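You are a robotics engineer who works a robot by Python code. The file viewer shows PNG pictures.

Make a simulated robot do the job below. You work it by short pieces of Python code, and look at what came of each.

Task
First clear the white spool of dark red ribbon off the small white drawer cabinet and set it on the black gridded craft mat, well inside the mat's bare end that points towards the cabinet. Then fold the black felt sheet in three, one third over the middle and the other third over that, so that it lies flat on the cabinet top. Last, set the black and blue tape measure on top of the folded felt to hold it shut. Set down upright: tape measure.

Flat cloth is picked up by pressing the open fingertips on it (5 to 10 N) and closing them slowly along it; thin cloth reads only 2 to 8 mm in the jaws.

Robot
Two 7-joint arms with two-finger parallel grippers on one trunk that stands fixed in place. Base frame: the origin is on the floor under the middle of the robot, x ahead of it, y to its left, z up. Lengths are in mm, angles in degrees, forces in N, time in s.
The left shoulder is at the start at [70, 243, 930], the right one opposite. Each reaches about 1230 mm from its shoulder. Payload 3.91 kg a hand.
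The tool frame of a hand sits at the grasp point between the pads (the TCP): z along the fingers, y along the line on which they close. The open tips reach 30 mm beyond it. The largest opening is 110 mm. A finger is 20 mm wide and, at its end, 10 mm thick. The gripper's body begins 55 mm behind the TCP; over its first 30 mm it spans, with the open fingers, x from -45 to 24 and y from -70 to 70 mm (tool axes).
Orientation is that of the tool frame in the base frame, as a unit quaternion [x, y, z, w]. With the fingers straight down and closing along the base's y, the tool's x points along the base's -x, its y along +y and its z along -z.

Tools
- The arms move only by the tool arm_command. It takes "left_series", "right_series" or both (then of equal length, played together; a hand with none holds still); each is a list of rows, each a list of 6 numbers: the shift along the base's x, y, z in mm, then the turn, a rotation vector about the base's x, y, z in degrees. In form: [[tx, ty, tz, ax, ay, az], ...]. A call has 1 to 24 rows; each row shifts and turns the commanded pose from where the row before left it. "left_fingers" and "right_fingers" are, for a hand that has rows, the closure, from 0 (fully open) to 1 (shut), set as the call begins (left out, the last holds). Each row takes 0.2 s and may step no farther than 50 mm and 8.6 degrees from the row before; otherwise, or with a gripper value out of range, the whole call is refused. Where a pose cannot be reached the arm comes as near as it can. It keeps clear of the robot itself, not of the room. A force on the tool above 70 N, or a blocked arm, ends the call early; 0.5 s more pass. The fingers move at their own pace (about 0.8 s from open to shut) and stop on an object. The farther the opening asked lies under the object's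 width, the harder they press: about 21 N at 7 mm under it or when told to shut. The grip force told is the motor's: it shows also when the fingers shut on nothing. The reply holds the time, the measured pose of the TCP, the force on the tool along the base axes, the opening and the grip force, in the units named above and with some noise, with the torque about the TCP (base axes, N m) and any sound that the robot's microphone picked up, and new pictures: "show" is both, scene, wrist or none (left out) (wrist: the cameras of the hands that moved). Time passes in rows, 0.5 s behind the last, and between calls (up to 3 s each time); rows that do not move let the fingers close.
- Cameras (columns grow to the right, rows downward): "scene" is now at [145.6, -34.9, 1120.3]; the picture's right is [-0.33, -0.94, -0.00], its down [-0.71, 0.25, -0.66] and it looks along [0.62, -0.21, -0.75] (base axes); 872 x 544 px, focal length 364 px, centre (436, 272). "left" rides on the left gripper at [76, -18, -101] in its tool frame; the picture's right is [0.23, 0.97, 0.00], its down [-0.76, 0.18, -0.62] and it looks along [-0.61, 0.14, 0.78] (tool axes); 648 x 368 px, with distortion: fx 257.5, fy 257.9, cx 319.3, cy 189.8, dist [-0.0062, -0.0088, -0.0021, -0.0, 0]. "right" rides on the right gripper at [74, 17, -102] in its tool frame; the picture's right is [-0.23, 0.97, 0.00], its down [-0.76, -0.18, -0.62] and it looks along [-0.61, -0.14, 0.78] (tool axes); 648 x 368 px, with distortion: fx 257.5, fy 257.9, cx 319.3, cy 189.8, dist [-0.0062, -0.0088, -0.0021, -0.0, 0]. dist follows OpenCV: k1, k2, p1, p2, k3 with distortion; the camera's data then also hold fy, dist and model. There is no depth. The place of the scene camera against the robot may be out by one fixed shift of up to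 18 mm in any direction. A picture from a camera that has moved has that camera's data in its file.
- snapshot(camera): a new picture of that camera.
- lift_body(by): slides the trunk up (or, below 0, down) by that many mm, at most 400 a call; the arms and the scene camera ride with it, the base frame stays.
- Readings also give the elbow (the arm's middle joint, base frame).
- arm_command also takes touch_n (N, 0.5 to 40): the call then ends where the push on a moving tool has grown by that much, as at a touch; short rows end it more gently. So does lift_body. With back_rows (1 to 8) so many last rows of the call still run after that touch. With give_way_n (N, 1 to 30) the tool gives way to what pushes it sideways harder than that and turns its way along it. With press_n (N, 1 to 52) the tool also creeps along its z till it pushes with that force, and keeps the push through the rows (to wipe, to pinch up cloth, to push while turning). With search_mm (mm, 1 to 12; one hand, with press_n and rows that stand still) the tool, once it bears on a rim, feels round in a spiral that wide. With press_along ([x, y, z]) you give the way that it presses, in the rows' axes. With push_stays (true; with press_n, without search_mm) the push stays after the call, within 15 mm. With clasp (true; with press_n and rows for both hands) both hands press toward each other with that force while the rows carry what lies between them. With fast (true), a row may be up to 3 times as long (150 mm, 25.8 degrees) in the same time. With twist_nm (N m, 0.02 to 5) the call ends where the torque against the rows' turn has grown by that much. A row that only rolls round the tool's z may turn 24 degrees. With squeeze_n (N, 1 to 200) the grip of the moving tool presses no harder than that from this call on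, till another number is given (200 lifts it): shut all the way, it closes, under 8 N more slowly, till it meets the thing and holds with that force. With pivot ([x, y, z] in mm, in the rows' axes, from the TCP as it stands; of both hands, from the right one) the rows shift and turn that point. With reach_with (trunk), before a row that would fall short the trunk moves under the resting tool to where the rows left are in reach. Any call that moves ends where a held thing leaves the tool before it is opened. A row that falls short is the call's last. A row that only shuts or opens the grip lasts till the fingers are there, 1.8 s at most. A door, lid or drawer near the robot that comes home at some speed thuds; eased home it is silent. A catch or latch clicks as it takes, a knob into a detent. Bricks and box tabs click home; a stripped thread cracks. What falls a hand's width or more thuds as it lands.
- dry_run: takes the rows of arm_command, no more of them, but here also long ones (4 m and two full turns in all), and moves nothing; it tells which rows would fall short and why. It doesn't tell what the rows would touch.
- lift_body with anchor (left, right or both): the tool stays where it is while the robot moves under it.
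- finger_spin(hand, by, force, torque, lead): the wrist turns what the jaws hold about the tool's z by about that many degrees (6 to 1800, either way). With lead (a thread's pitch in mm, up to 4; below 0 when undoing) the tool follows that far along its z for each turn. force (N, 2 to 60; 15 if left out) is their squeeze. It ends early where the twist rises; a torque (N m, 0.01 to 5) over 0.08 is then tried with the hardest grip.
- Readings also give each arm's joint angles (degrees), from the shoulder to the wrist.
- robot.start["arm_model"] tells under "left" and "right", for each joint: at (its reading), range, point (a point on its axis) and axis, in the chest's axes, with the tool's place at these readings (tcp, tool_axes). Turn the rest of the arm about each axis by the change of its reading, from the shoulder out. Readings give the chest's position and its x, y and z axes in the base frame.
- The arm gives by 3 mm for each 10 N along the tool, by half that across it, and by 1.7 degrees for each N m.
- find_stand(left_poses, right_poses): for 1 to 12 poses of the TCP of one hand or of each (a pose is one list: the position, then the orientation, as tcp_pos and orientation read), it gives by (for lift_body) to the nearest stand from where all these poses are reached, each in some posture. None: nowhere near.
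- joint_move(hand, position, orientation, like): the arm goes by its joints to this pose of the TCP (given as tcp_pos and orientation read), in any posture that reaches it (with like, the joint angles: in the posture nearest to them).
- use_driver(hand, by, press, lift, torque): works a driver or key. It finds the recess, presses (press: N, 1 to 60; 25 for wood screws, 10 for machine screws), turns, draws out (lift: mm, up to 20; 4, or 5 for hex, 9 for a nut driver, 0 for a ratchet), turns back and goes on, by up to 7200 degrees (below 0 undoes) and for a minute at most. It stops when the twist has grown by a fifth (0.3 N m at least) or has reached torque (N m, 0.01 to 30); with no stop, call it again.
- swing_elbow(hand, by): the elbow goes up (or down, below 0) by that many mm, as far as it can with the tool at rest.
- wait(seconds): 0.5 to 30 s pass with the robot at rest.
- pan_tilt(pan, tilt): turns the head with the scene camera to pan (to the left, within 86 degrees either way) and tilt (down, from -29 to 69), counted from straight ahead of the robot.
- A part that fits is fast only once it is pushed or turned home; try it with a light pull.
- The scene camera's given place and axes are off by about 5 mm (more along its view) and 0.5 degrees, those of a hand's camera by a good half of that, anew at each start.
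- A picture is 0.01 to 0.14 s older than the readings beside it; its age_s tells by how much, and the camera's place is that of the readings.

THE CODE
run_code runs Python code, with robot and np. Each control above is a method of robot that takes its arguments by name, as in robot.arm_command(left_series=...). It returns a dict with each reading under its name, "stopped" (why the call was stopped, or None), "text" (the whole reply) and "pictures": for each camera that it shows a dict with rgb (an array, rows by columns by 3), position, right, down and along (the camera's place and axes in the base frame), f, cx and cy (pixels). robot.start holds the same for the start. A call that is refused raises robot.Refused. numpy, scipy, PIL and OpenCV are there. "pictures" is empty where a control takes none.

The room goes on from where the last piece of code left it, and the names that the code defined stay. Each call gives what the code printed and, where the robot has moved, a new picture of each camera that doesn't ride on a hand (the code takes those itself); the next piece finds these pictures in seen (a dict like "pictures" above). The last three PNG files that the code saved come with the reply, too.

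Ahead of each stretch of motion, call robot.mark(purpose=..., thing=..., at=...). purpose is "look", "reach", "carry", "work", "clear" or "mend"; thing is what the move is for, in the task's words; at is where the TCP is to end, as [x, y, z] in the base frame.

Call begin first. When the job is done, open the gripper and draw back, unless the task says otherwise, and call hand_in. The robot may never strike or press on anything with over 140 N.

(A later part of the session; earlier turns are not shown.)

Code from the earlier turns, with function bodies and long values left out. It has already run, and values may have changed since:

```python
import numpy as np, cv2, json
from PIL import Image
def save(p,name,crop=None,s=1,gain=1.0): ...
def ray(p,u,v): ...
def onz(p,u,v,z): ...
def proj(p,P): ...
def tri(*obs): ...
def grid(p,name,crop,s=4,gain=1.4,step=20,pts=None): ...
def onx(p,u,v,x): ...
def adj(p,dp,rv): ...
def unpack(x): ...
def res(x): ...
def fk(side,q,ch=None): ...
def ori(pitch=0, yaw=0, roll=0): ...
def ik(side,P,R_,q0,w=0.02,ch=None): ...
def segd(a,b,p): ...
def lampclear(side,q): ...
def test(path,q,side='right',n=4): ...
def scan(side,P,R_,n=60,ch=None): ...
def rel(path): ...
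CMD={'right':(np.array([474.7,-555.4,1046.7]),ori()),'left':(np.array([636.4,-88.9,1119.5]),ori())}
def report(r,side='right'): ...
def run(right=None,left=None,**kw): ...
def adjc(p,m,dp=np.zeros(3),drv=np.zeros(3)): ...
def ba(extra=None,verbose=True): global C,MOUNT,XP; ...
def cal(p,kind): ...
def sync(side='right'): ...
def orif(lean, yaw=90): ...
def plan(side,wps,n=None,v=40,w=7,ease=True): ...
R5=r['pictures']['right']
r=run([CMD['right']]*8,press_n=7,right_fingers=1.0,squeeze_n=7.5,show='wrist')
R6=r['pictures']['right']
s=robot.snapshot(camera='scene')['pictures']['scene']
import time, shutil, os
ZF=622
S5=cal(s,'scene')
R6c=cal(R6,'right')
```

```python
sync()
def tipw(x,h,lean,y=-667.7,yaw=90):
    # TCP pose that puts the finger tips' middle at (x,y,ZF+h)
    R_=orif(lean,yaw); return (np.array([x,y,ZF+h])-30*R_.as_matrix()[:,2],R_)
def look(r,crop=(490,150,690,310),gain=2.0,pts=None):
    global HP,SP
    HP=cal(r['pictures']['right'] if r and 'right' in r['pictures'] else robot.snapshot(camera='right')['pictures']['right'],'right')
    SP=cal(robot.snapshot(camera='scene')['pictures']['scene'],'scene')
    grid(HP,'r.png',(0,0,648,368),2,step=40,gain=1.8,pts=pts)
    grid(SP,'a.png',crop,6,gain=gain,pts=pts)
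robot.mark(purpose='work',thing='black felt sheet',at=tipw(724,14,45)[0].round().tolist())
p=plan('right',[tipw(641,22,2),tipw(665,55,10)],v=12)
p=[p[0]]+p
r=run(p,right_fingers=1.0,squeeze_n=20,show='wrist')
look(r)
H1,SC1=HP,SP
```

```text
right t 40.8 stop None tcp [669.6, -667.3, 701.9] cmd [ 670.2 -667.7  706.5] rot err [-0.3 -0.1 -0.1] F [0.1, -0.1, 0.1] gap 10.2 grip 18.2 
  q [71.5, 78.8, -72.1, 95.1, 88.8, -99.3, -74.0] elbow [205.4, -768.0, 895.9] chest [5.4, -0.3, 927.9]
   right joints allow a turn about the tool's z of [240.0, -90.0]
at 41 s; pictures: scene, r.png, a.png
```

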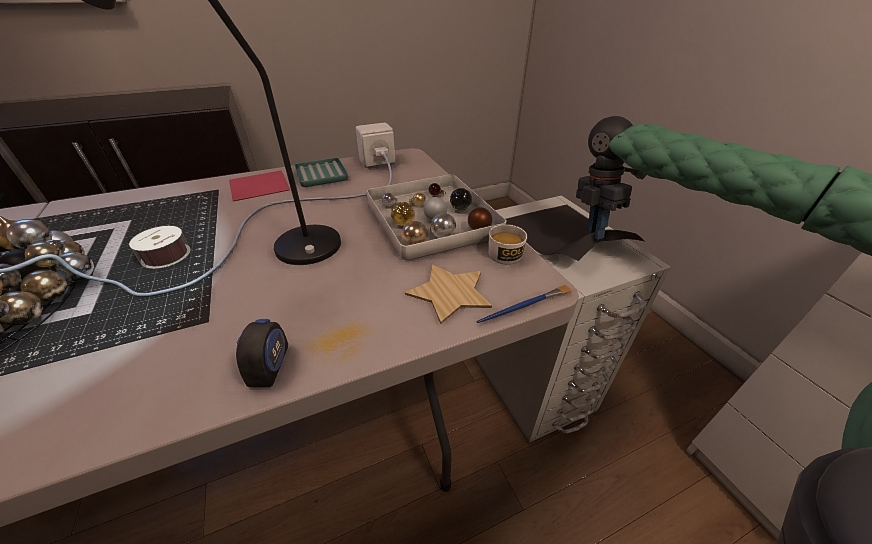

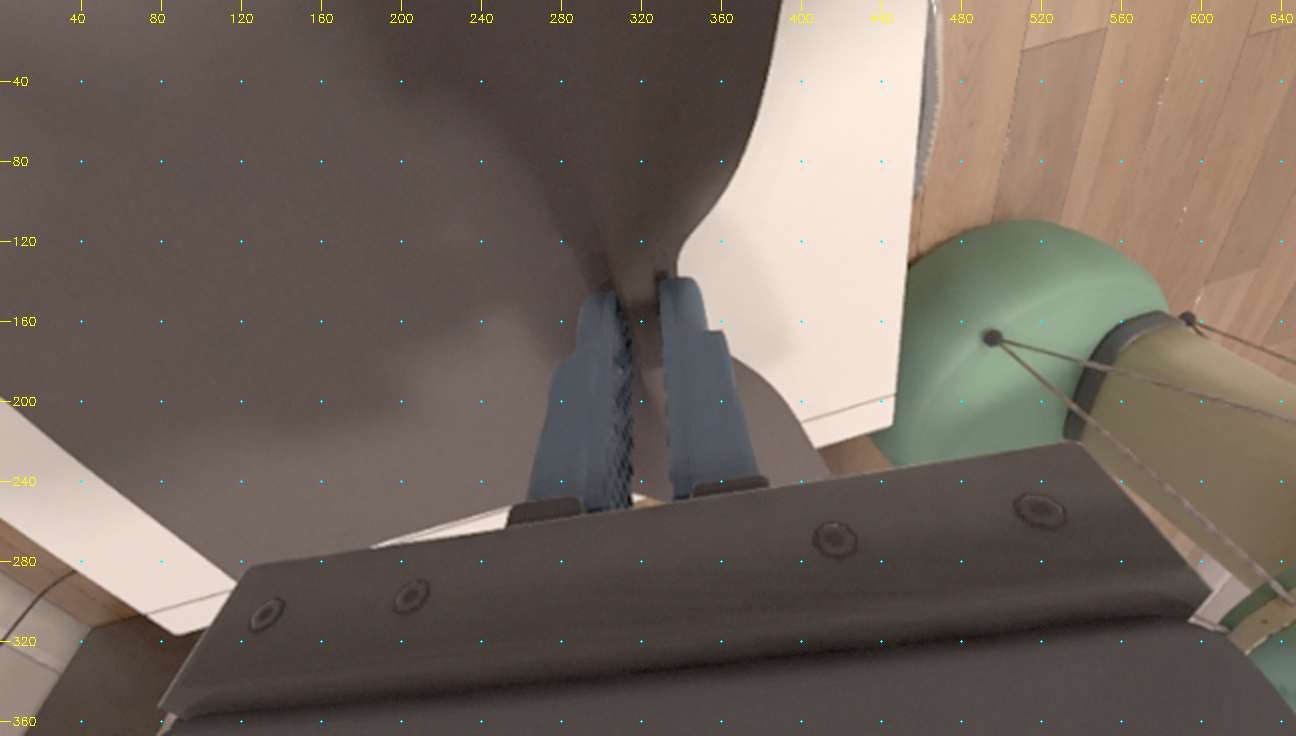

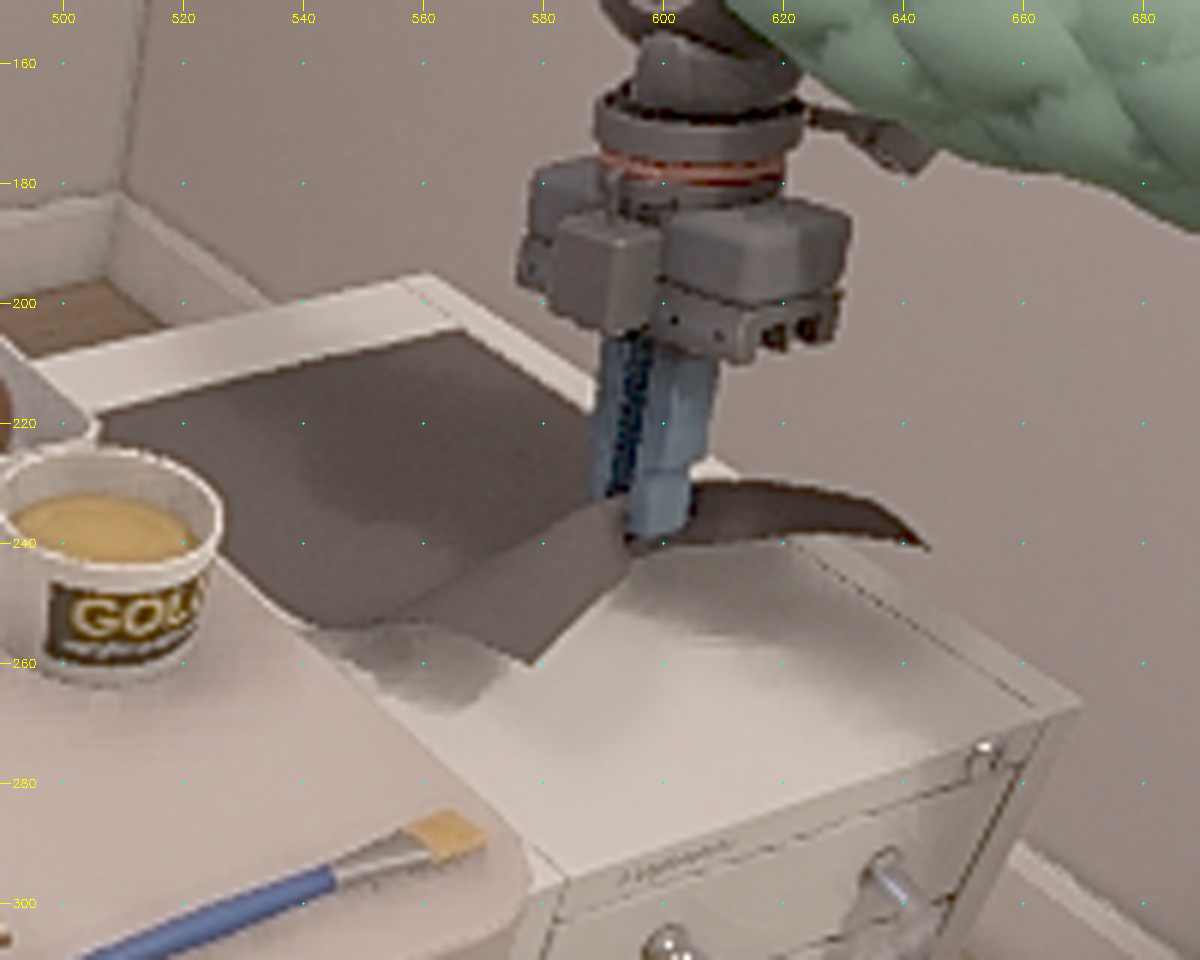

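```python
def ony(p,u,v,y):
    o,d=ray(p,u,v); return o+d*(y-o[1])/d[1]
grid(SC1,'a.png',(515,220,655,280),9,step=10,gain=2.4)
grid(H1,'r.png',(100,200,420,330),4,step=20,gain=2.0)
print('far edge',[onz(H1,*uv,ZF).round(1) for uv in[(0,198),(60,245),(117,290)]], onz(SC1,566.5,204.2,ZF).round(1))
for y in(-555,-565):
    print(y,[ony(SC1,u,v,y).round().tolist() for u,v in[(535,251),(541,254),(548,254),(558,253),(566,255),(577.5,260)]])
print([ony(SC1,u,v,-778).round().tolist() for u,v in[(612,229.5),(625,230),(635,233),(644,240.7)]])
print([ony(H1,u,v,-555).round().tolist() for u,v in[(186,272.5),(220,262),(252,252.5),(318,246.5),(333,249)]])
try:
    import numba; print('numba')
except Exception as e: print(e)
```

```text
far edge [array([ 895.6, -680.6,  622. ]), array([ 893.8, -627. ,  622. ]), array([ 894.3, -556.4,  622. ])] [ 894.3 -785.7  622. ]
-555 [[730.0, -555.0, 621.0], [708.0, -555.0, 627.0], [685.0, -555.0, 641.0], [656.0, -555.0, 664.0], [632.0, -555.0, 674.0], [598.0, -555.0, 683.0]]
-565 [[741.0, -565.0, 611.0], [718.0, -565.0, 617.0], [695.0, -565.0, 632.0], [665.0, -565.0, 654.0], [641.0, -565.0, 665.0], [607.0, -565.0, 674.0]]
[[711.0, -778.0, 640.0], [676.0, -778.0, 659.0], [647.0, -778.0, 666.0], [618.0, -778.0, 662.0]]
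[[821.0, -555.0, 624.0], [785.0, -555.0, 623.0], [752.0, -555.0, 623.0], [686.0, -555.0, 640.0], [673.0, -555.0, 648.0]]
No module named 'numba'
at 41 s; pictures: a.png, r.png
```

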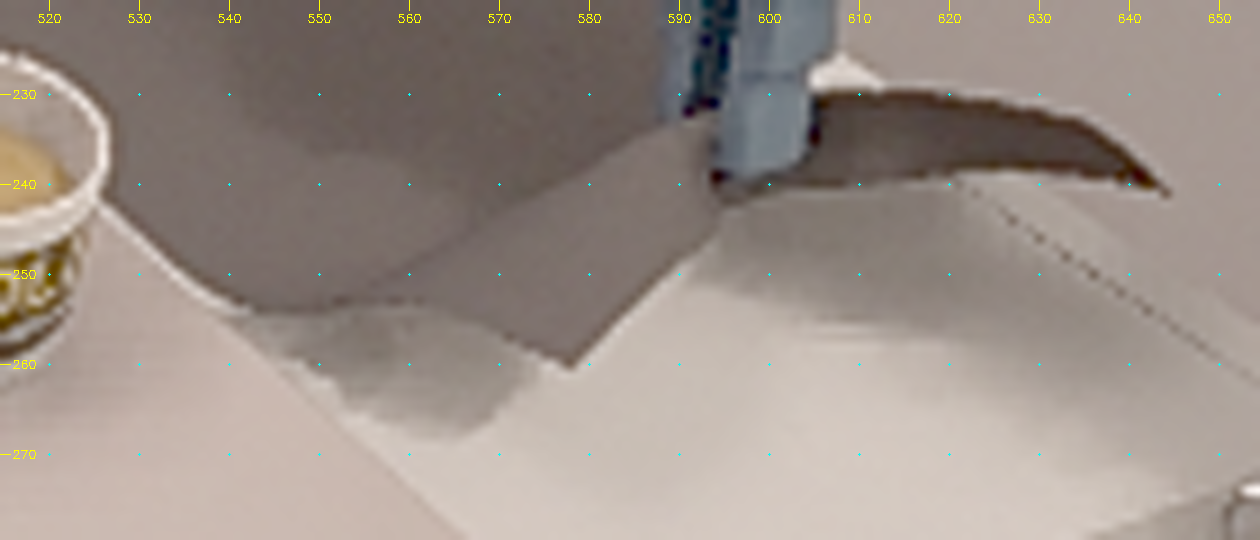

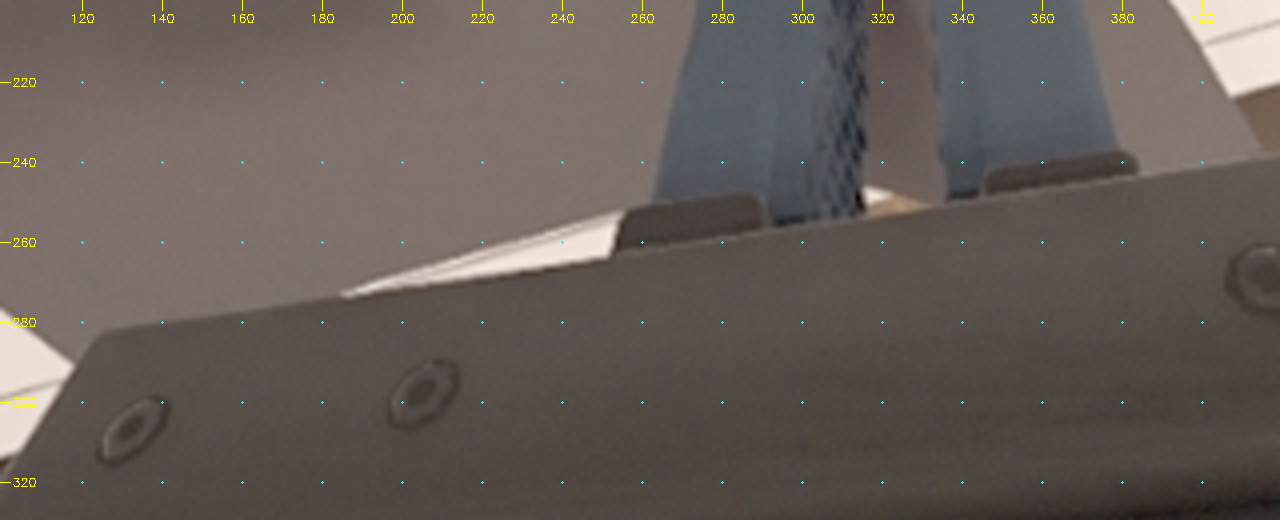

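```python
open('cloth.py','w').write('''
import numpy as np, scipy.sparse as sp
from scipy.linalg import solveh_banded
class Cloth:
    # half sheet (y>=0 mirrored), units mm, weight per area = 1
    def __init__(s,Lg=22,ks=3e4,kd=3e3,mu=.5,nx=41,ny=13,L=300,W=115,x0=600):
        s.nx,s.ny=nx,ny; s.mu=mu; dx=L/(nx-1); dy=W/(ny-1); s.dx=dx; s.dy=dy
        I,J=np.meshgrid(range(nx),range(ny),indexing='ij'); s.I=I.ravel(); s.J=J.ravel(); idx=I*ny+J; s.idx=idx
        s.x=np.c_[x0+s.I*dx,s.J*dy,np.zeros(nx*ny)].astype(float); s.v=np.zeros_like(s.x); s.n=n=nx*ny
        wi=np.ones(nx);wi[[0,-1]]=.5; wj=np.ones(ny);wj[[0,-1]]=.5
        s.A=np.outer(wi,wj).ravel()*dx*dy
        E=[np.c_[idx[:-1].ravel(),idx[1:].ravel()],np.c_[idx[:,:-1].ravel(),idx[:,1:].ravel()],np.c_[idx[:-1,:-1].ravel(),idx[1:,1:].ravel()],np.c_[idx[1:,:-1].ravel(),idx[:-1,1:].ravel()]]
        s.k=np.r_[np.full(len(E[0]),ks*dy/dx),np.full(len(E[1]),ks*dx/dy),np.full(len(E[2])*2,kd)]
        s.E=np.vstack(E); s.l0=np.linalg.norm(s.x[s.E[:,0]]-s.x[s.E[:,1]],axis=1)
        D2=lambda m:sp.diags([1,-2,1],[0,1,2],shape=(m-2,m),dtype=float); D1=lambda m:sp.diags([-1,1],[0,1],shape=(m-1,m),dtype=float)
        Dxx=sp.kron(D2(nx),sp.diags(np.sqrt(wj)))/dx**2; Dyy=sp.kron(sp.diags(np.sqrt(wi)),D2(ny))/dy**2; Dxy=sp.kron(D1(nx),D1(ny))/dx/dy
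        e=sp.csr_matrix(([-2.,2.],([0,0],[0,1])),shape=(1,ny)); Ds=sp.kron(sp.diags(np.sqrt(wi*.5)),e)/dy**2
        B=Lg**3*dx*dy; Q=B*(Dxx.T@Dxx+Dyy.T@Dyy+2*Dxy.T@Dxy)
        s.Q=(sp.kron(Q,sp.eye(3))+sp.kron(B*Ds.T@Ds,sp.diags([1.,0,1.]))).tocsr()
        s.bw=bw=3*2*ny+2; c=sp.tril(s.Q).tocoo(); s.Qb=np.zeros((bw+1,3*n)); np.add.at(s.Qb,(c.row-c.col,c.col),c.data)
        a,b=s.E.min(1),s.E.max(1); r=np.arange(3)
        def blk(p,q): 
            R=(3*p[:,None,None]+r[None,:,None])+0*r[None,None,:]; C=(3*q[:,None,None]+r[None,None,:])+0*r[None,:,None]; return R.ravel(),C.ravel()
        R,C=map(np.concatenate,zip(blk(a,a),blk(b,b),blk(b,a))); s.m=R>=C; s.li=((R-C)*3*n+C)[s.m]
        s.N=s.A.copy(); s.floor=np.zeros(n)
    def step(s,pin=None,tg=None,dt=.02,damp=6.,it=8):
        n=s.n; M=s.A/9810/dt**2; x0=s.x.copy(); xp=x0+s.v*dt/(1+damp*dt); kn=s.A*30; eps=.02
        fr=s.mu*s.N; kp=np.zeros((n,3)); T=x0.copy(); T[s.J==0,1]=0; kp[s.J==0,1]=1e7
        if pin is not None: kp[pin]=1e7; T[pin]=tg
        def en(x):
            l=np.linalg.norm(x[s.E[:,0]]-x[s.E[:,1]],axis=1); f=x.ravel(); u=np.sqrt(((x-x0)[:,:2]**2).sum(1)+eps**2)
            return .5*(s.k*(l-s.l0)**2).sum()+.5*f@(s.Q@f)+.5*(M*((x-xp)**2).sum(1)).sum()+s.A@x[:,2]+.5*(kn*np.minimum(x[:,2]-s.floor,0)**2).sum()+fr@u+.5*(kp*(x-T)**2).sum()
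        x=xp.copy()
        if pin is not None: x[pin]=tg
        e0=en(x)
        for _ in range(it):
            d=x[s.E[:,0]]-x[s.E[:,1]]; l=np.linalg.norm(d,axis=1); t=d/l[:,None]; F=(s.k*(l-s.l0))[:,None]*t
            g=(s.Q@x.ravel()).reshape(-1,3)+M[:,None]*(x-xp)+kp*(x-T)
            for c in range(3): g[:,c]+=np.bincount(s.E[:,0],F[:,c],n)-np.bincount(s.E[:,1],F[:,c],n)
            pen=np.minimum(x[:,2]-s.floor,0); g[:,2]+=s.A+kn*pen
            du=(x-x0)[:,:2]; u=np.sqrt((du**2).sum(1)+eps**2); g[:,:2]+=(fr/u)[:,None]*du
            tt=t[:,:,None]*t[:,None,:]; K=s.k[:,None,None]*(tt+np.maximum(1-s.l0/l,0)[:,None,None]*(np.eye(3)-tt))
            H=s.Qb+np.bincount(s.li,np.r_[K.ravel(),K.ravel(),-K.ravel()][s.m],s.Qb.size).reshape(s.Qb.shape)
            D=M[:,None]+kp; D[:,2]+=kn*(pen<0); D[:,:2]+=(fr/u)[:,None]; H[0]+=D.ravel()
            p=-solveh_banded(H,g.ravel(),lower=True,check_finite=False).reshape(-1,3); a=1
            for _ in range(8):
                e1=en(x+a*p)
                if e1<=e0: break
                a*=.5
            x=x+a*p; e0=e1
            if np.abs(a*p).max()<.003: break
        s.N=.5*s.N+.5*(-kn*np.minimum(x[:,2]-s.floor,0)); s.v=(x-x0)/dt; s.x=x
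    def pinch(s,so,si,dclose,steps=30):
        io,ii=int(round(so/s.dx)),int(round(si/s.dx)); sg=np.sign(ii-io)
        po=s.idx[io,:2]; pi=s.idx[ii,:2]; pin=np.r_[po,pi]; b=s.x[pin].copy()
        lo,hi=sorted((io,ii)); s.x[s.idx[lo+1:hi].ravel(),2]+=.3
        for k in range(steps+8):
            f=min(1,(k+1)/steps); tg=b.copy(); tg[:2,0]+=sg*f*dclose/2; tg[2:,0]-=sg*f*dclose/2; s.step(pin,tg)
        s.pin=s.idx[lo:hi+1,:2].ravel(); s.c=np.array([s.x[pin,0].mean(),0,0]); s.loc=s.x[s.pin]-s.c; s.pose=np.array([s.c[0],0,0.])
    def move(s,x,h,lean,steps=20,hold=0,rec=None):
        p0=s.pose.copy(); p1=np.array([x,h,lean],float)
        for k in range(steps+hold):
            p=p0+(p1-p0)*min(1,(k+1)/steps); a=np.radians(p[2]); R=np.array([[np.cos(a),0,np.sin(a)],[0,1,0],[-np.sin(a),0,np.cos(a)]])
            s.step(s.pin,s.loc@R.T+[p[0],0,p[1]])
        s.pose=p1
    def free(s,steps=50):
        for k in range(steps): s.step()
    def g(s): return s.x.reshape(s.nx,s.ny,3)
''')
import importlib,sys,copy
sys.path.insert(0,'.'); import cloth; importlib.reload(cloth)
t0=time.time()
for Lg,kd in [(20,1e3),(20,1e4),(28,3e3),(28,3e4)]:
    c=cloth.Cloth(Lg=Lg,kd=kd,ks=1e5); c.pinch(7.5,60,35); g=c.g()
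    a=(g[0,-1].round(),g[0,5].round(),g[-1,-1].round())
    c.move(641,18,2,10); c.move(665,50,10,20,hold=15); g=c.g()
    print(Lg,kd,'pinch',a,'\n   lift: side',g[[0,3,6,9,12,15,18,21,40],-1].round().tolist(),round(time.time()-t0))
```

```text
20 1000.0 pinch (array([586., 106.,  -0.]), array([599.,  41.,  -0.]), array([886., 115.,  -0.])) 
   lift: side [[604.0, 61.0, -0.0], [624.0, 73.0, 0.0], [640.0, 87.0, 5.0], [657.0, 102.0, 10.0], [676.0, 112.0, 8.0], [698.0, 115.0, 2.0], [720.0, 115.0, 0.0], [743.0, 115.0, -0.0], [885.0, 115.0, -0.0]] 4
20 10000.0 pinch (array([584., 106.,  -0.]), array([601.,  41.,  -0.]), array([883., 115.,  -0.])) 
   lift: side [[608.0, 63.0, -1.0], [625.0, 76.0, 5.0], [640.0, 91.0, 12.0], [657.0, 105.0, 18.0], [677.0, 114.0, 15.0], [696.0, 115.0, 3.0], [718.0, 115.0, -0.0], [741.0, 115.0, -0.0], [883.0, 115.0, -0.0]] 8
28 3000.0 pinch (array([584., 106.,  -1.]), array([599.,  40.,  -0.]), array([884., 115.,  -0.])) 
   lift: side [[601.0, 89.0, 31.0], [621.0, 99.0, 36.0], [641.0, 107.0, 39.0], [662.0, 113.0, 31.0], [679.0, 115.0, 16.0], [697.0, 115.0, 4.0], [719.0, 115.0, 0.0], [742.0, 115.0, -0.0], [884.0, 115.0, -0.0]] 11
28 30000.0 pinch (array([584., 106.,  -1.]), array([601.,  41.,  -1.]), array([883., 115.,  -0.])) 
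   lift: side [[611.0, 102.0, 47.0], [632.0, 108.0, 53.0], [653.0, 113.0, 52.0], [670.0, 115.0, 38.0], [680.0, 115.0, 18.0], [696.0, 115.0, 3.0], [718.0, 115.0, -0.0], [741.0, 115.0, -0.0], [884.0, 115.0, -0.0]] 15
at 41 s; pictures: none, as the robot has not moved
```

```python
def mirror(p,yc=-667.6):
    q=dict(p); M=np.array([1,-1,1.])
    q['position']=np.array(p['position'])*M+[0,2*yc,0]
    for k in('right','down','along'): q[k]=np.array(p[k])*M
    return q
print('corner',tri((SC1,577.5,260),(mirror(SC1),644.5,241)))
def overlay(c,p,name,crop,s,gain=2.2,yc=-667.6):
    x0,y0,x1,y1=crop; im=p['rgb'][y0:y1,x0:x1]; im=(255*(im/255.)**(1/gain)).astype(np.uint8)
    im=cv2.resize(im,None,fx=s,fy=s,interpolation=cv2.INTER_CUBIC).copy()
    for cc,col in c:
        g=cc.g(); b=np.vstack([g[0],g[:,-1],g[-1,::-1]])
        for sg in(1,-1):
            uv=np.array([proj(p,(P[0],yc+sg*P[1],ZF+P[2])) for P in b]); cv2.polylines(im,[((uv-[x0,y0]+.5)*s).astype(np.int32)],False,col,1)
    Image.fromarray(im).save(name)
res_={}
t0=time.time()
for Lg,kd,mu in [(24,3e4,.3),(24,1e5,.2),(28,1e4,.3),(28,1e4,.2),(32,3e3,.35),(32,1e4,.5)]:
    c=cloth.Cloth(Lg=Lg,kd=kd,ks=1e5,mu=mu); c.pinch(7.5,60,35)
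    c.move(641,18,2,10); c.move(665,50,10,20,hold=15); g=c.g(); res_[Lg,kd,mu]=c
    print(Lg,kd,mu,g[[0,6,9,12,15,18,40],-1].round().tolist(),round(time.time()-t0))
overlay([(res_[24,3e4,.3],(255,0,0)),(res_[28,1e4,.2],(0,255,0)),(res_[32,3e3,.35],(0,0,255))],SC1,'a.png',(515,195,655,280),9)
overlay([(res_[24,3e4,.3],(255,0,0)),(res_[28,1e4,.2],(0,255,0)),(res_[32,3e3,.35],(0,0,255))],H1,'r.png',(0,0,648,368),2)
```

```text
corner (array([ 610. , -569.3,  670.2]), [0.7, 0.7])
24 30000.0 0.3 [[614.0, 102.0, 40.0], [655.0, 113.0, 52.0], [673.0, 115.0, 39.0], [681.0, 115.0, 18.0], [696.0, 115.0, 3.0], [719.0, 115.0, -0.0], [884.0, 115.0, -0.0]] 3
24 100000.0 0.2 [[621.0, 107.0, 46.0], [663.0, 115.0, 56.0], [678.0, 115.0, 41.0], [682.0, 115.0, 19.0], [697.0, 115.0, 3.0], [719.0, 115.0, -0.0], [884.0, 115.0, -0.0]] 6
28 10000.0 0.3 [[605.0, 96.0, 41.0], [646.0, 111.0, 46.0], [666.0, 114.0, 35.0], [680.0, 115.0, 18.0], [697.0, 115.0, 4.0], [719.0, 115.0, -0.0], [884.0, 115.0, -0.0]] 9
28 10000.0 0.2 [[605.0, 96.0, 39.0], [646.0, 110.0, 45.0], [666.0, 114.0, 35.0], [681.0, 115.0, 18.0], [699.0, 115.0, 4.0], [721.0, 115.0, -0.0], [886.0, 115.0, -0.0]] 11
32 3000.0 0.35 [[602.0, 95.0, 41.0], [644.0, 109.0, 43.0], [663.0, 113.0, 32.0], [679.0, 115.0, 17.0], [698.0, 115.0, 4.0], [720.0, 115.0, 0.0], [885.0, 115.0, -0.0]] 14
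32 10000.0 0.5 [[605.0, 99.0, 47.0], [648.0, 111.0, 48.0], [665.0, 114.0, 35.0], [679.0, 115.0, 18.0], [697.0, 115.0, 4.0], [719.0, 115.0, -0.0], [884.0, 115.0, -0.0]] 16
at 41 s; pictures: a.png, r.png
```

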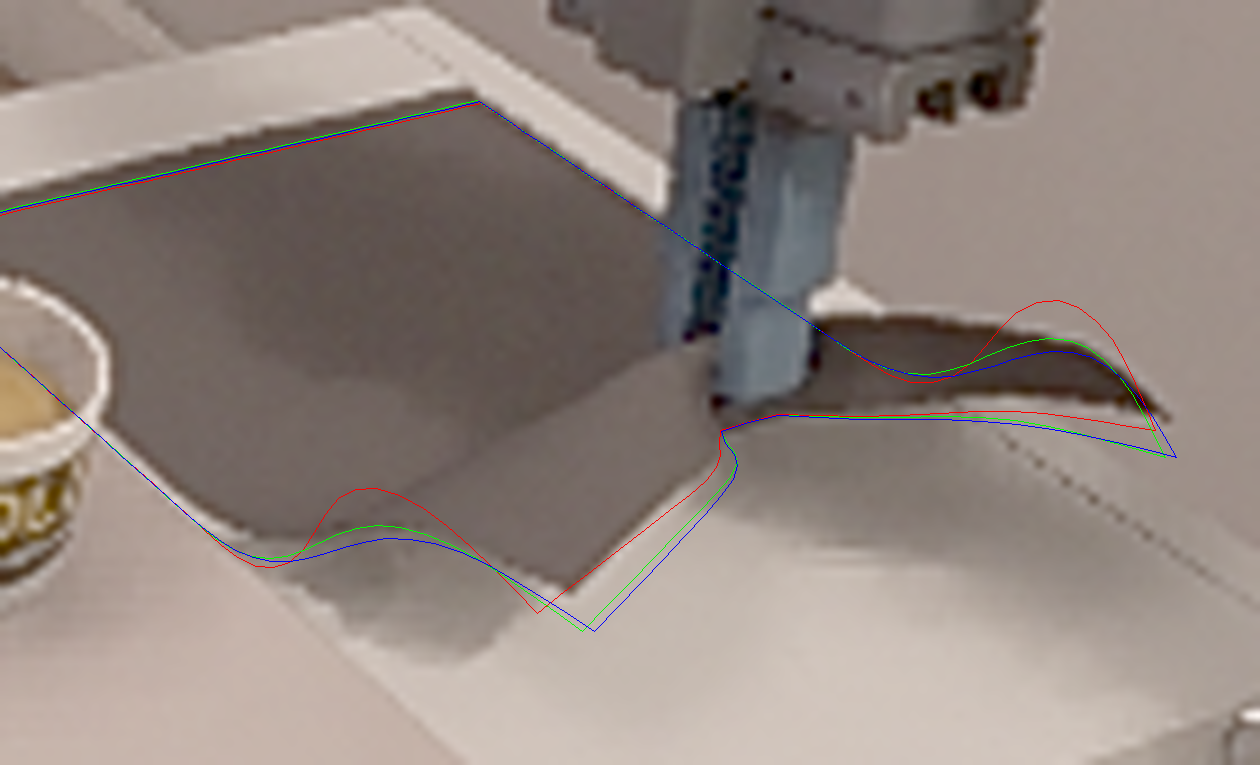

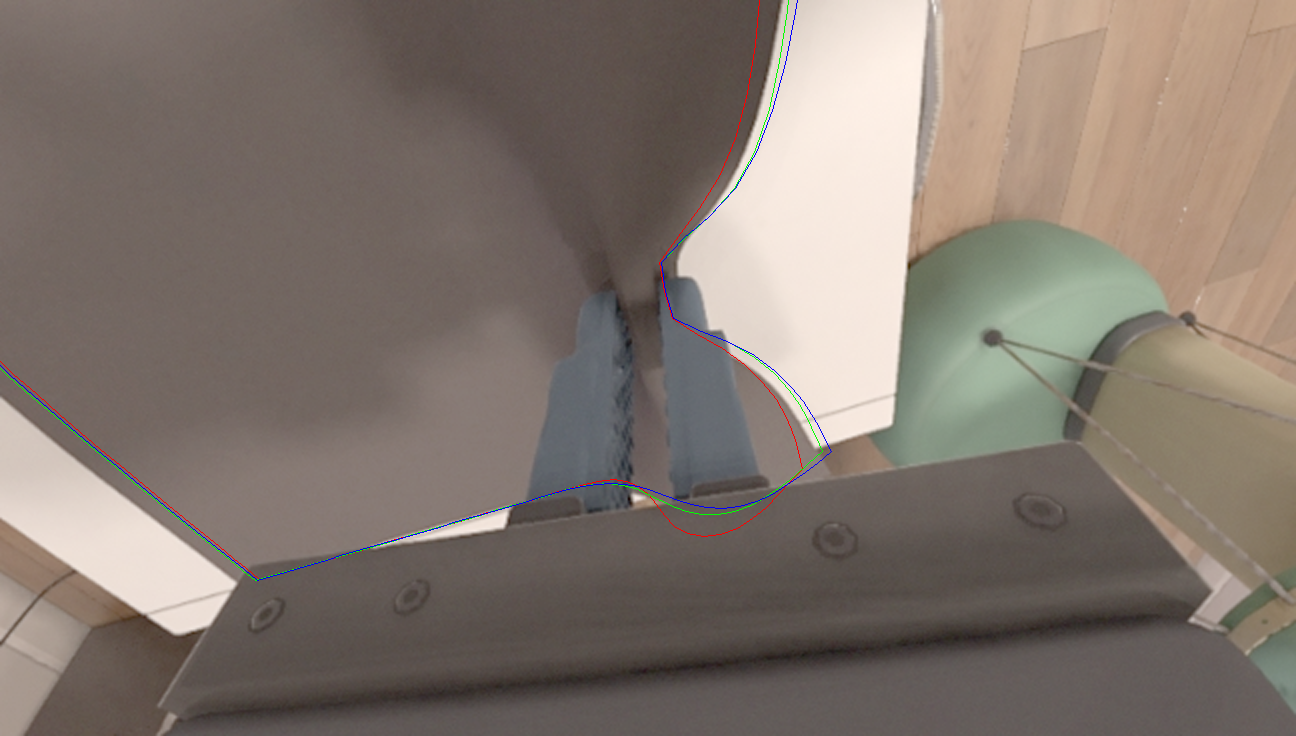

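```python
t0=time.time()
K=[(36,3e3,.3),(40,3e3,.4),(46,3e3,.5),(40,1e3,.4),(46,1e4,.5),(55,5e3,.6)]
for Lg,kd,mu in K:
    c=cloth.Cloth(Lg=Lg,kd=kd,ks=1e5,mu=mu); c.pinch(7.5,60,35); a=c.g()[0,-1].round()
    c.move(641,18,2,10); c.move(665,50,10,20,hold=15); g=c.g(); res_[Lg,kd,mu]=c
    print(Lg,kd,mu,a,g[[0,6,9,12,15,18,40],-1].round().tolist(),round(time.time()-t0))
ov=[(res_[K[0]],(255,0,0)),(res_[K[1]],(0,255,0)),(res_[K[2]],(0,0,255))]
overlay(ov,SC1,'a.png',(515,195,655,280),9)
overlay(ov,H1,'r.png',(0,0,648,368),2)
```

```text
36 3000.0 0.3 [584. 105.  -1.] [[603.0, 97.0, 43.0], [645.0, 110.0, 43.0], [665.0, 113.0, 32.0], [682.0, 115.0, 17.0], [701.0, 115.0, 5.0], [723.0, 115.0, 0.0], [888.0, 115.0, -0.0]] 2
40 3000.0 0.4 [584. 106.  -1.] [[602.0, 97.0, 45.0], [645.0, 110.0, 43.0], [664.0, 113.0, 32.0], [681.0, 115.0, 17.0], [700.0, 115.0, 6.0], [722.0, 115.0, 1.0], [887.0, 115.0, -0.0]] 5
46 3000.0 0.5 [585. 106.  -1.] [[602.0, 97.0, 45.0], [645.0, 110.0, 43.0], [664.0, 113.0, 32.0], [682.0, 115.0, 18.0], [701.0, 115.0, 6.0], [723.0, 115.0, 1.0], [888.0, 115.0, -0.0]] 7
40 1000.0 0.4 [586. 105.  -1.] [[599.0, 94.0, 40.0], [642.0, 108.0, 38.0], [661.0, 112.0, 28.0], [679.0, 115.0, 15.0], [700.0, 115.0, 5.0], [722.0, 115.0, 0.0], [887.0, 115.0, -0.0]] 10
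46 10000.0 0.5 [584. 106.  -2.] [[605.0, 99.0, 48.0], [647.0, 111.0, 45.0], [666.0, 114.0, 34.0], [683.0, 115.0, 19.0], [702.0, 115.0, 7.0], [724.0, 115.0, 1.0], [889.0, 115.0, -0.0]] 12
55 5000.0 0.6 [585. 106.  -2.] [[604.0, 99.0, 45.0], [647.0, 110.0, 42.0], [667.0, 113.0, 32.0], [685.0, 115.0, 19.0], [705.0, 115.0, 8.0], [726.0, 115.0, 2.0], [891.0, 115.0, -0.0]] 15
at 41 s; pictures: a.png, r.png
```

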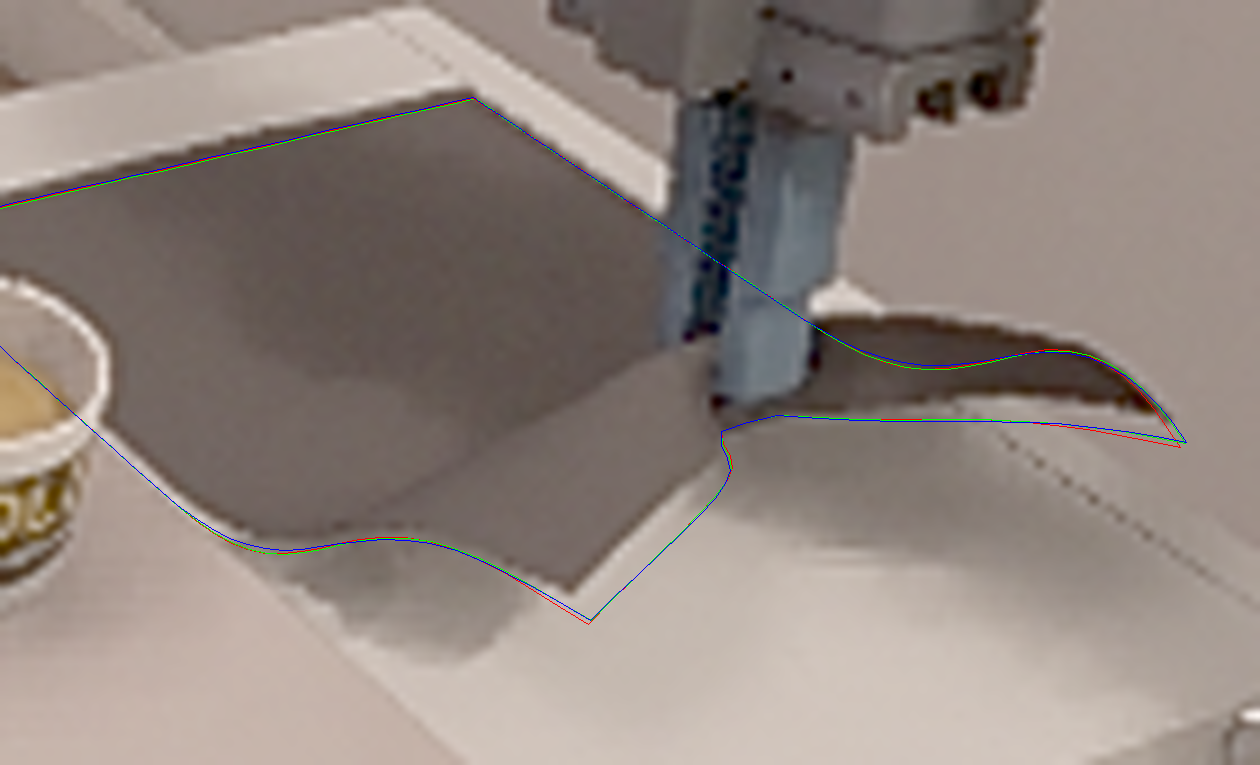

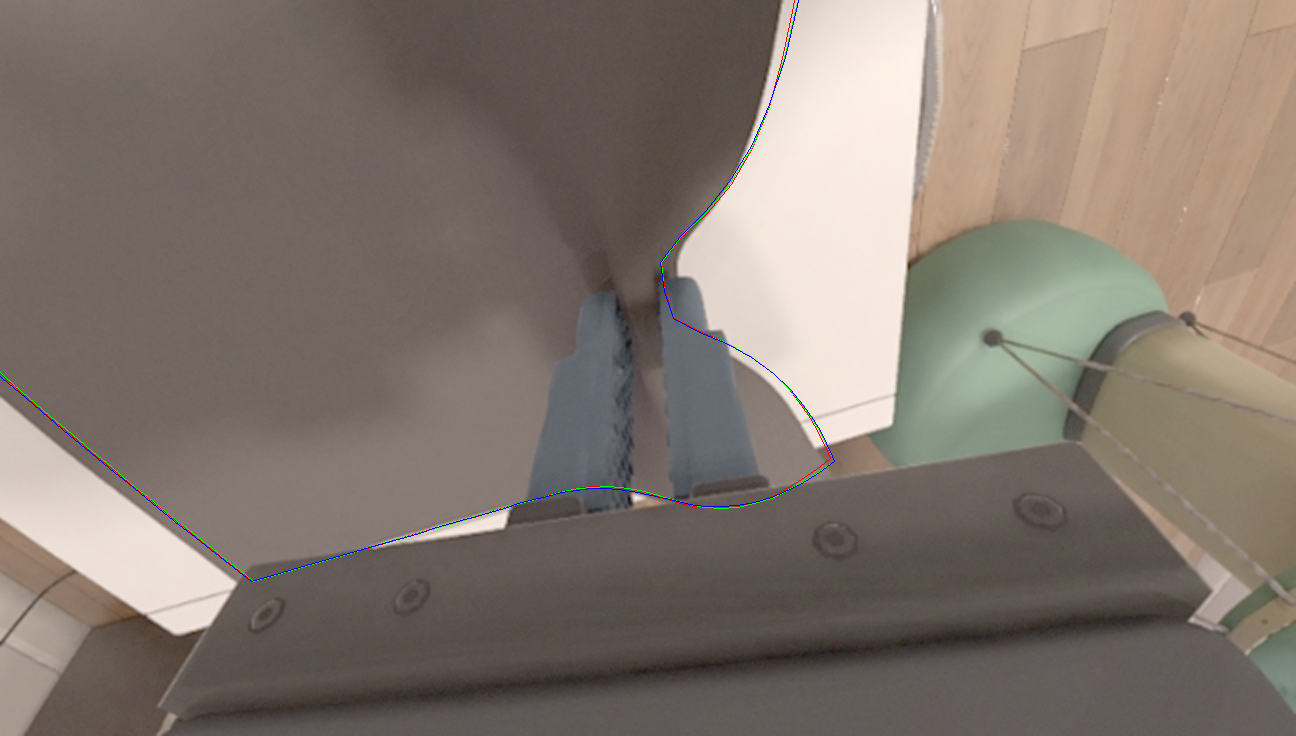

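```python
def drawprof(rows,name,xr=(560,1000),zr=(-10,130),s=1.0):
    W=int((xr[1]-xr[0])*s);Hh=int((zr[1]-zr[0])*s); nc=max(len(r) for r in rows)
    im=np.full((Hh*len(rows),W*nc,3),255,np.uint8)
    for i,row in enumerate(rows):
        for j,(lab,gs) in enumerate(row):
            o=np.array([j*W,i*Hh]); f=lambda P:(np.c_[(P[:,0]-xr[0])*s,(zr[1]-P[:,2])*s]+o).astype(np.int32)
            cv2.polylines(im,[f(np.array([[xr[0],0,0],[xr[1]-5,0,0]]))],False,(200,200,200),1)
            for x in range(600,1000,50): cv2.polylines(im,[f(np.array([[x,0,0],[x,0,-6]]))],False,(0,0,0),1)
            for g in gs:
                cv2.polylines(im,[f(g[:,0])],False,(200,0,0),1); cv2.polylines(im,[f(g[:,-1])],False,(0,0,200),1)
            cv2.putText(im,lab,tuple(o+[4,12]),0,.4,(0,0,0),1)
    Image.fromarray(im).save(name)
paths={'low':[(690,52,25),(725,35,40),(740,14,45)],'high':[(680,95,35),(725,85,50),(755,50,50),(750,15,50)]}
rows=[];t0=time.time()
for key in [(28,1e4,.2),(36,3e3,.3),(46,1e4,.5)]:
    for pn,pth in paths.items():
        c=copy.deepcopy(res_[key]); row=[]
        for w in pth:
            c.move(*w,steps=20,hold=4); row.append((f'{key} {pn} {w}',[c.g().copy()]))
        c.free(50); row.append(('free',[c.g().copy()])); rows.append(row[-4:])
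print(time.time()-t0)
drawprof(rows,'p.png',s=.8)
```

```text
26.19352650642395
at 41 s; pictures: p.png
```

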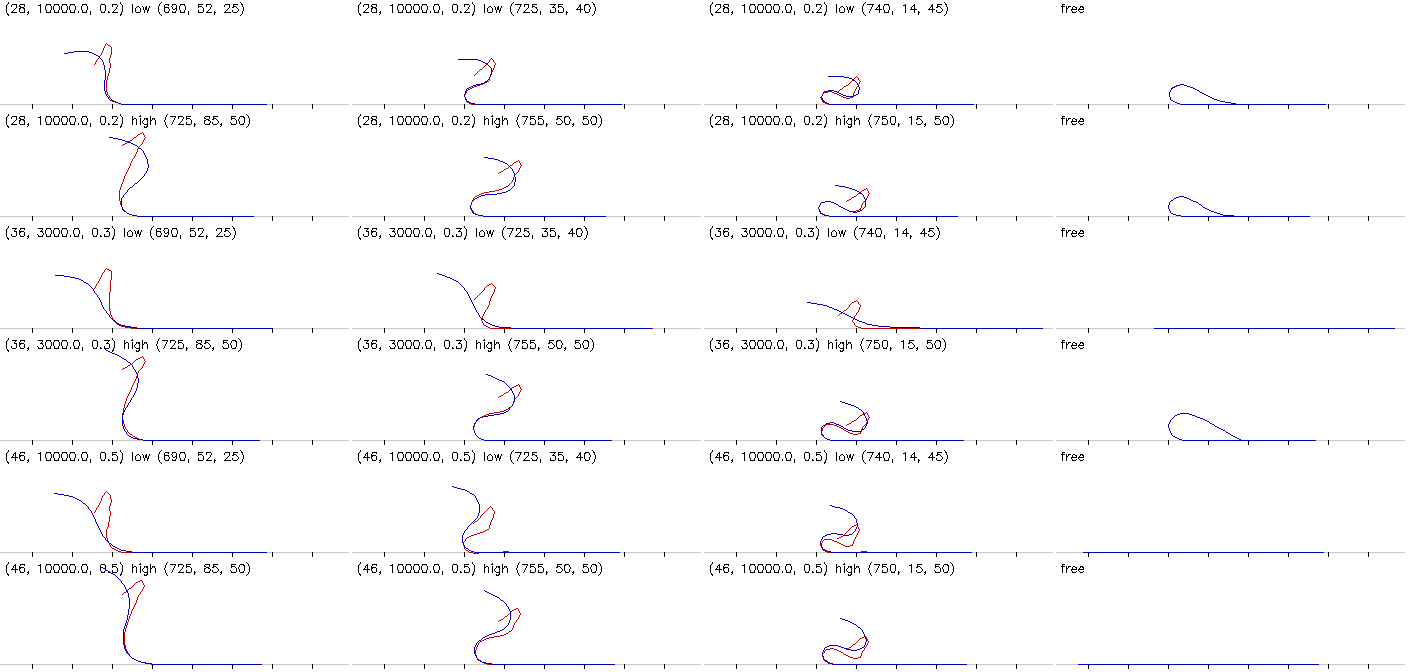

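```python
sync()
p=plan('right',[tipw(680,88,30),tipw(720,80,46),tipw(744,48,48)],v=13,w=4)
print(len(p)-1,robot.dry_run(right_series=rel(p+[tipw(744,14,48)]))['text'])
r=run(p,show='wrist')
look(r)
H2,SC2=HP,SP
```

```text
15 every row is in reach
right t 44.3 stop None tcp [765.0, -667.8, 691.1] cmd [ 766.3 -667.7  690.1] rot err [-0.1 -0.   0. ] F [-0.1, 0.8, -0.9] gap 10.2 grip 18.1 
  q [105.3, 49.9, -135.1, 59.8, 117.3, -115.1, -89.4] elbow [431.4, -635.2, 1000.7] chest [7.3, 0.2, 927.8]
   right joints allow a turn about the tool's z of [260.0, -80.0]
at 44 s; pictures: scene, r.png, a.png
```

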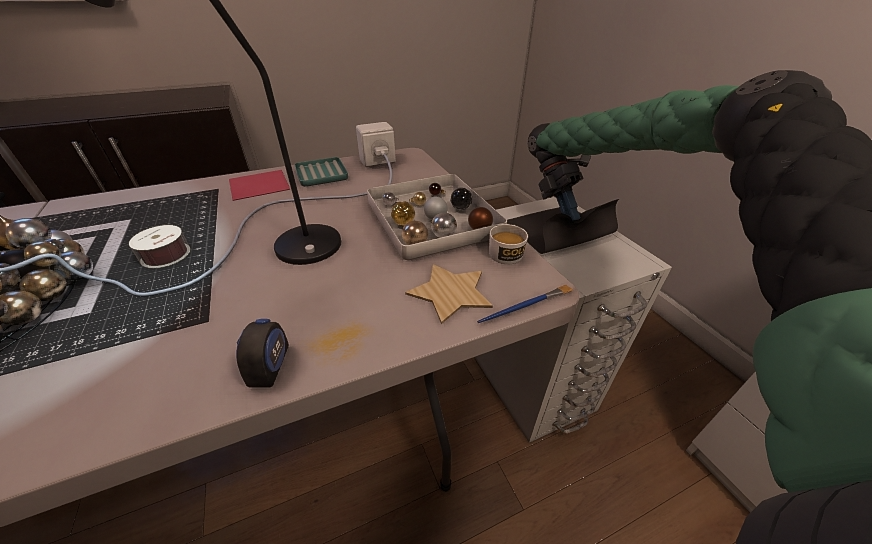

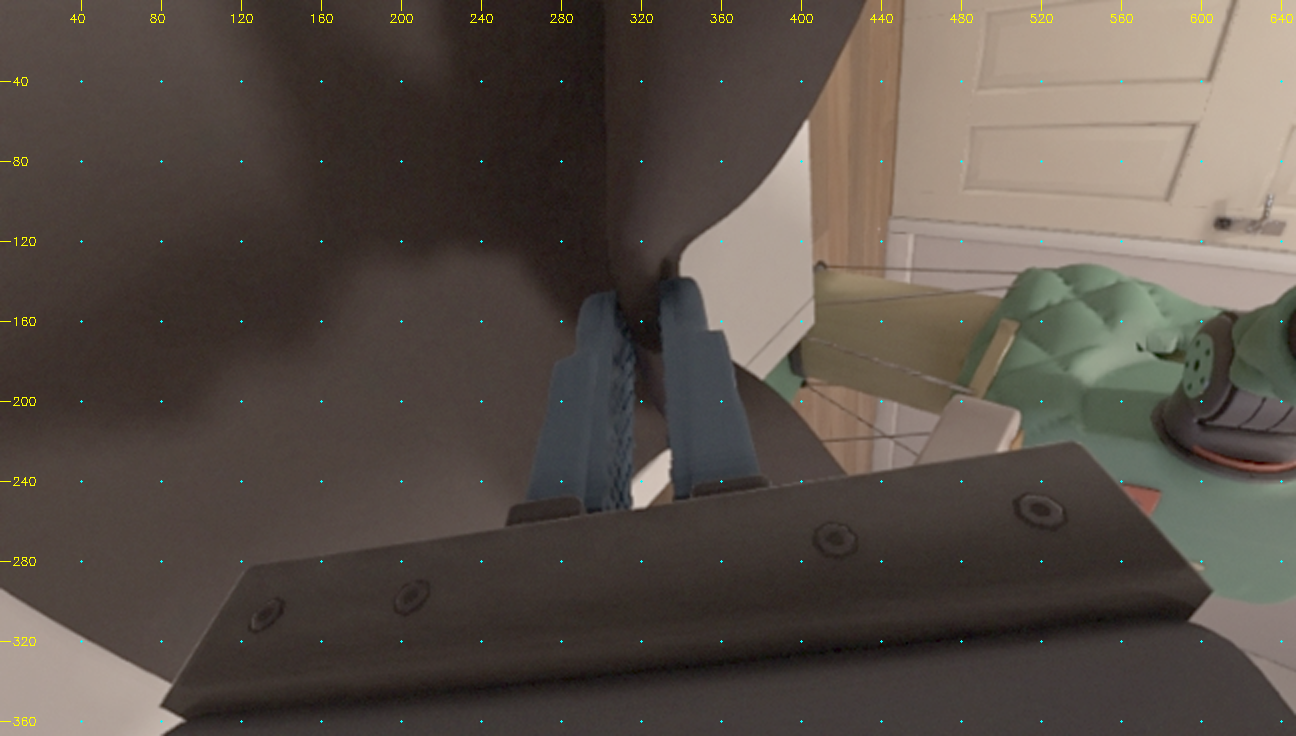

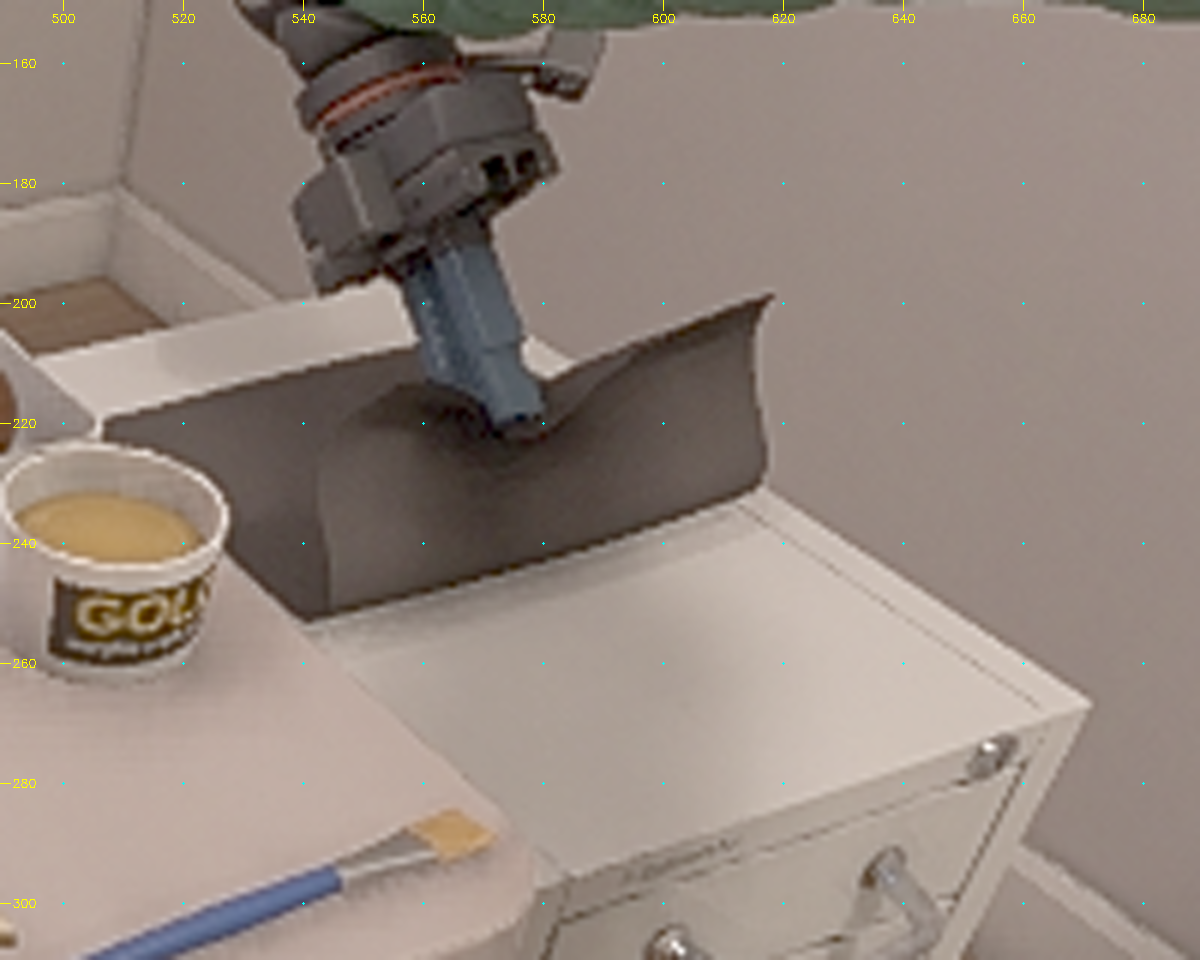

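```python
print('far',[onz(H2,*uv,ZF).round(1) for uv in[(0,293.5),(85,340)]],[onz(SC2,*uv,ZF).round(1) for uv in[(507,219),(555,207.5)]])
print('crease',[onz(SC2,*uv,ZF+3).round(1) for uv in[(541,252.5),(580,241.5),(615,231)]])
print('corner',ony(SC2,618.5,198,-772).round(), tri((SC2,542,227),(mirror(SC2),618.5,198)))
M2={};t0=time.time()
for key in [(30,1e4,.35),(36,1e4,.4),(42,1e4,.5),(50,1e4,.7)]:
    c=cloth.Cloth(Lg=key[0],kd=key[1],ks=1e5,mu=key[2],x0=603); c.pinch(7.5,52.5,31)
    c.move(641,18,2,10); c.move(665,50,10,20,hold=5)
    for w in[(680,88,30),(720,80,46),(743,49,48)]: c.move(*w,steps=20)
    c.move(743,49,48,steps=10); M2[key]=c
    print(key,c.g()[[0,6,9,12,15,18,40],-1].round().tolist(),round(time.time()-t0))
ov=list(zip(M2.values(),[(255,0,0),(0,255,0),(0,0,255),(255,255,0)]))
overlay(ov,SC2,'a.png',(500,185,640,270),9)
overlay(ov,H2,'r.png',(0,0,648,368),2)
```

```text
far [array([ 889.9, -677.5,  622. ]), array([ 889. , -631.3,  622. ])] [array([ 887.8, -571.9,  622. ]), array([ 890.1, -738.5,  622. ])]
crease [array([ 714.3, -558.7,  625. ]), array([ 715.5, -679.7,  625. ]), array([ 719. , -800.1,  625. ])]
corner [ 721. -772.  726.] (array([ 725.4, -547.9,  707.5]), [12.3, 12.3])
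(30, 10000.0, 0.35) [[715.0, 108.0, 81.0], [746.0, 115.0, 52.0], [736.0, 115.0, 34.0], [714.0, 115.0, 27.0], [705.0, 115.0, 8.0], [724.0, 115.0, -0.0], [889.0, 115.0, -0.0]] 4
(36, 10000.0, 0.4) [[713.0, 105.0, 89.0], [742.0, 114.0, 58.0], [731.0, 115.0, 39.0], [711.0, 115.0, 29.0], [706.0, 115.0, 9.0], [725.0, 115.0, -0.0], [890.0, 115.0, -0.0]] 9
(42, 10000.0, 0.5) [[712.0, 102.0, 96.0], [737.0, 114.0, 63.0], [727.0, 115.0, 44.0], [710.0, 115.0, 30.0], [707.0, 115.0, 9.0], [726.0, 115.0, -0.0], [891.0, 115.0, -0.0]] 15
(50, 10000.0, 0.7) [[710.0, 98.0, 105.0], [731.0, 112.0, 69.0], [722.0, 114.0, 49.0], [708.0, 114.0, 32.0], [708.0, 115.0, 10.0], [727.0, 115.0, -0.0], [892.0, 115.0, -0.0]] 21
at 44 s; pictures: a.png, r.png
```

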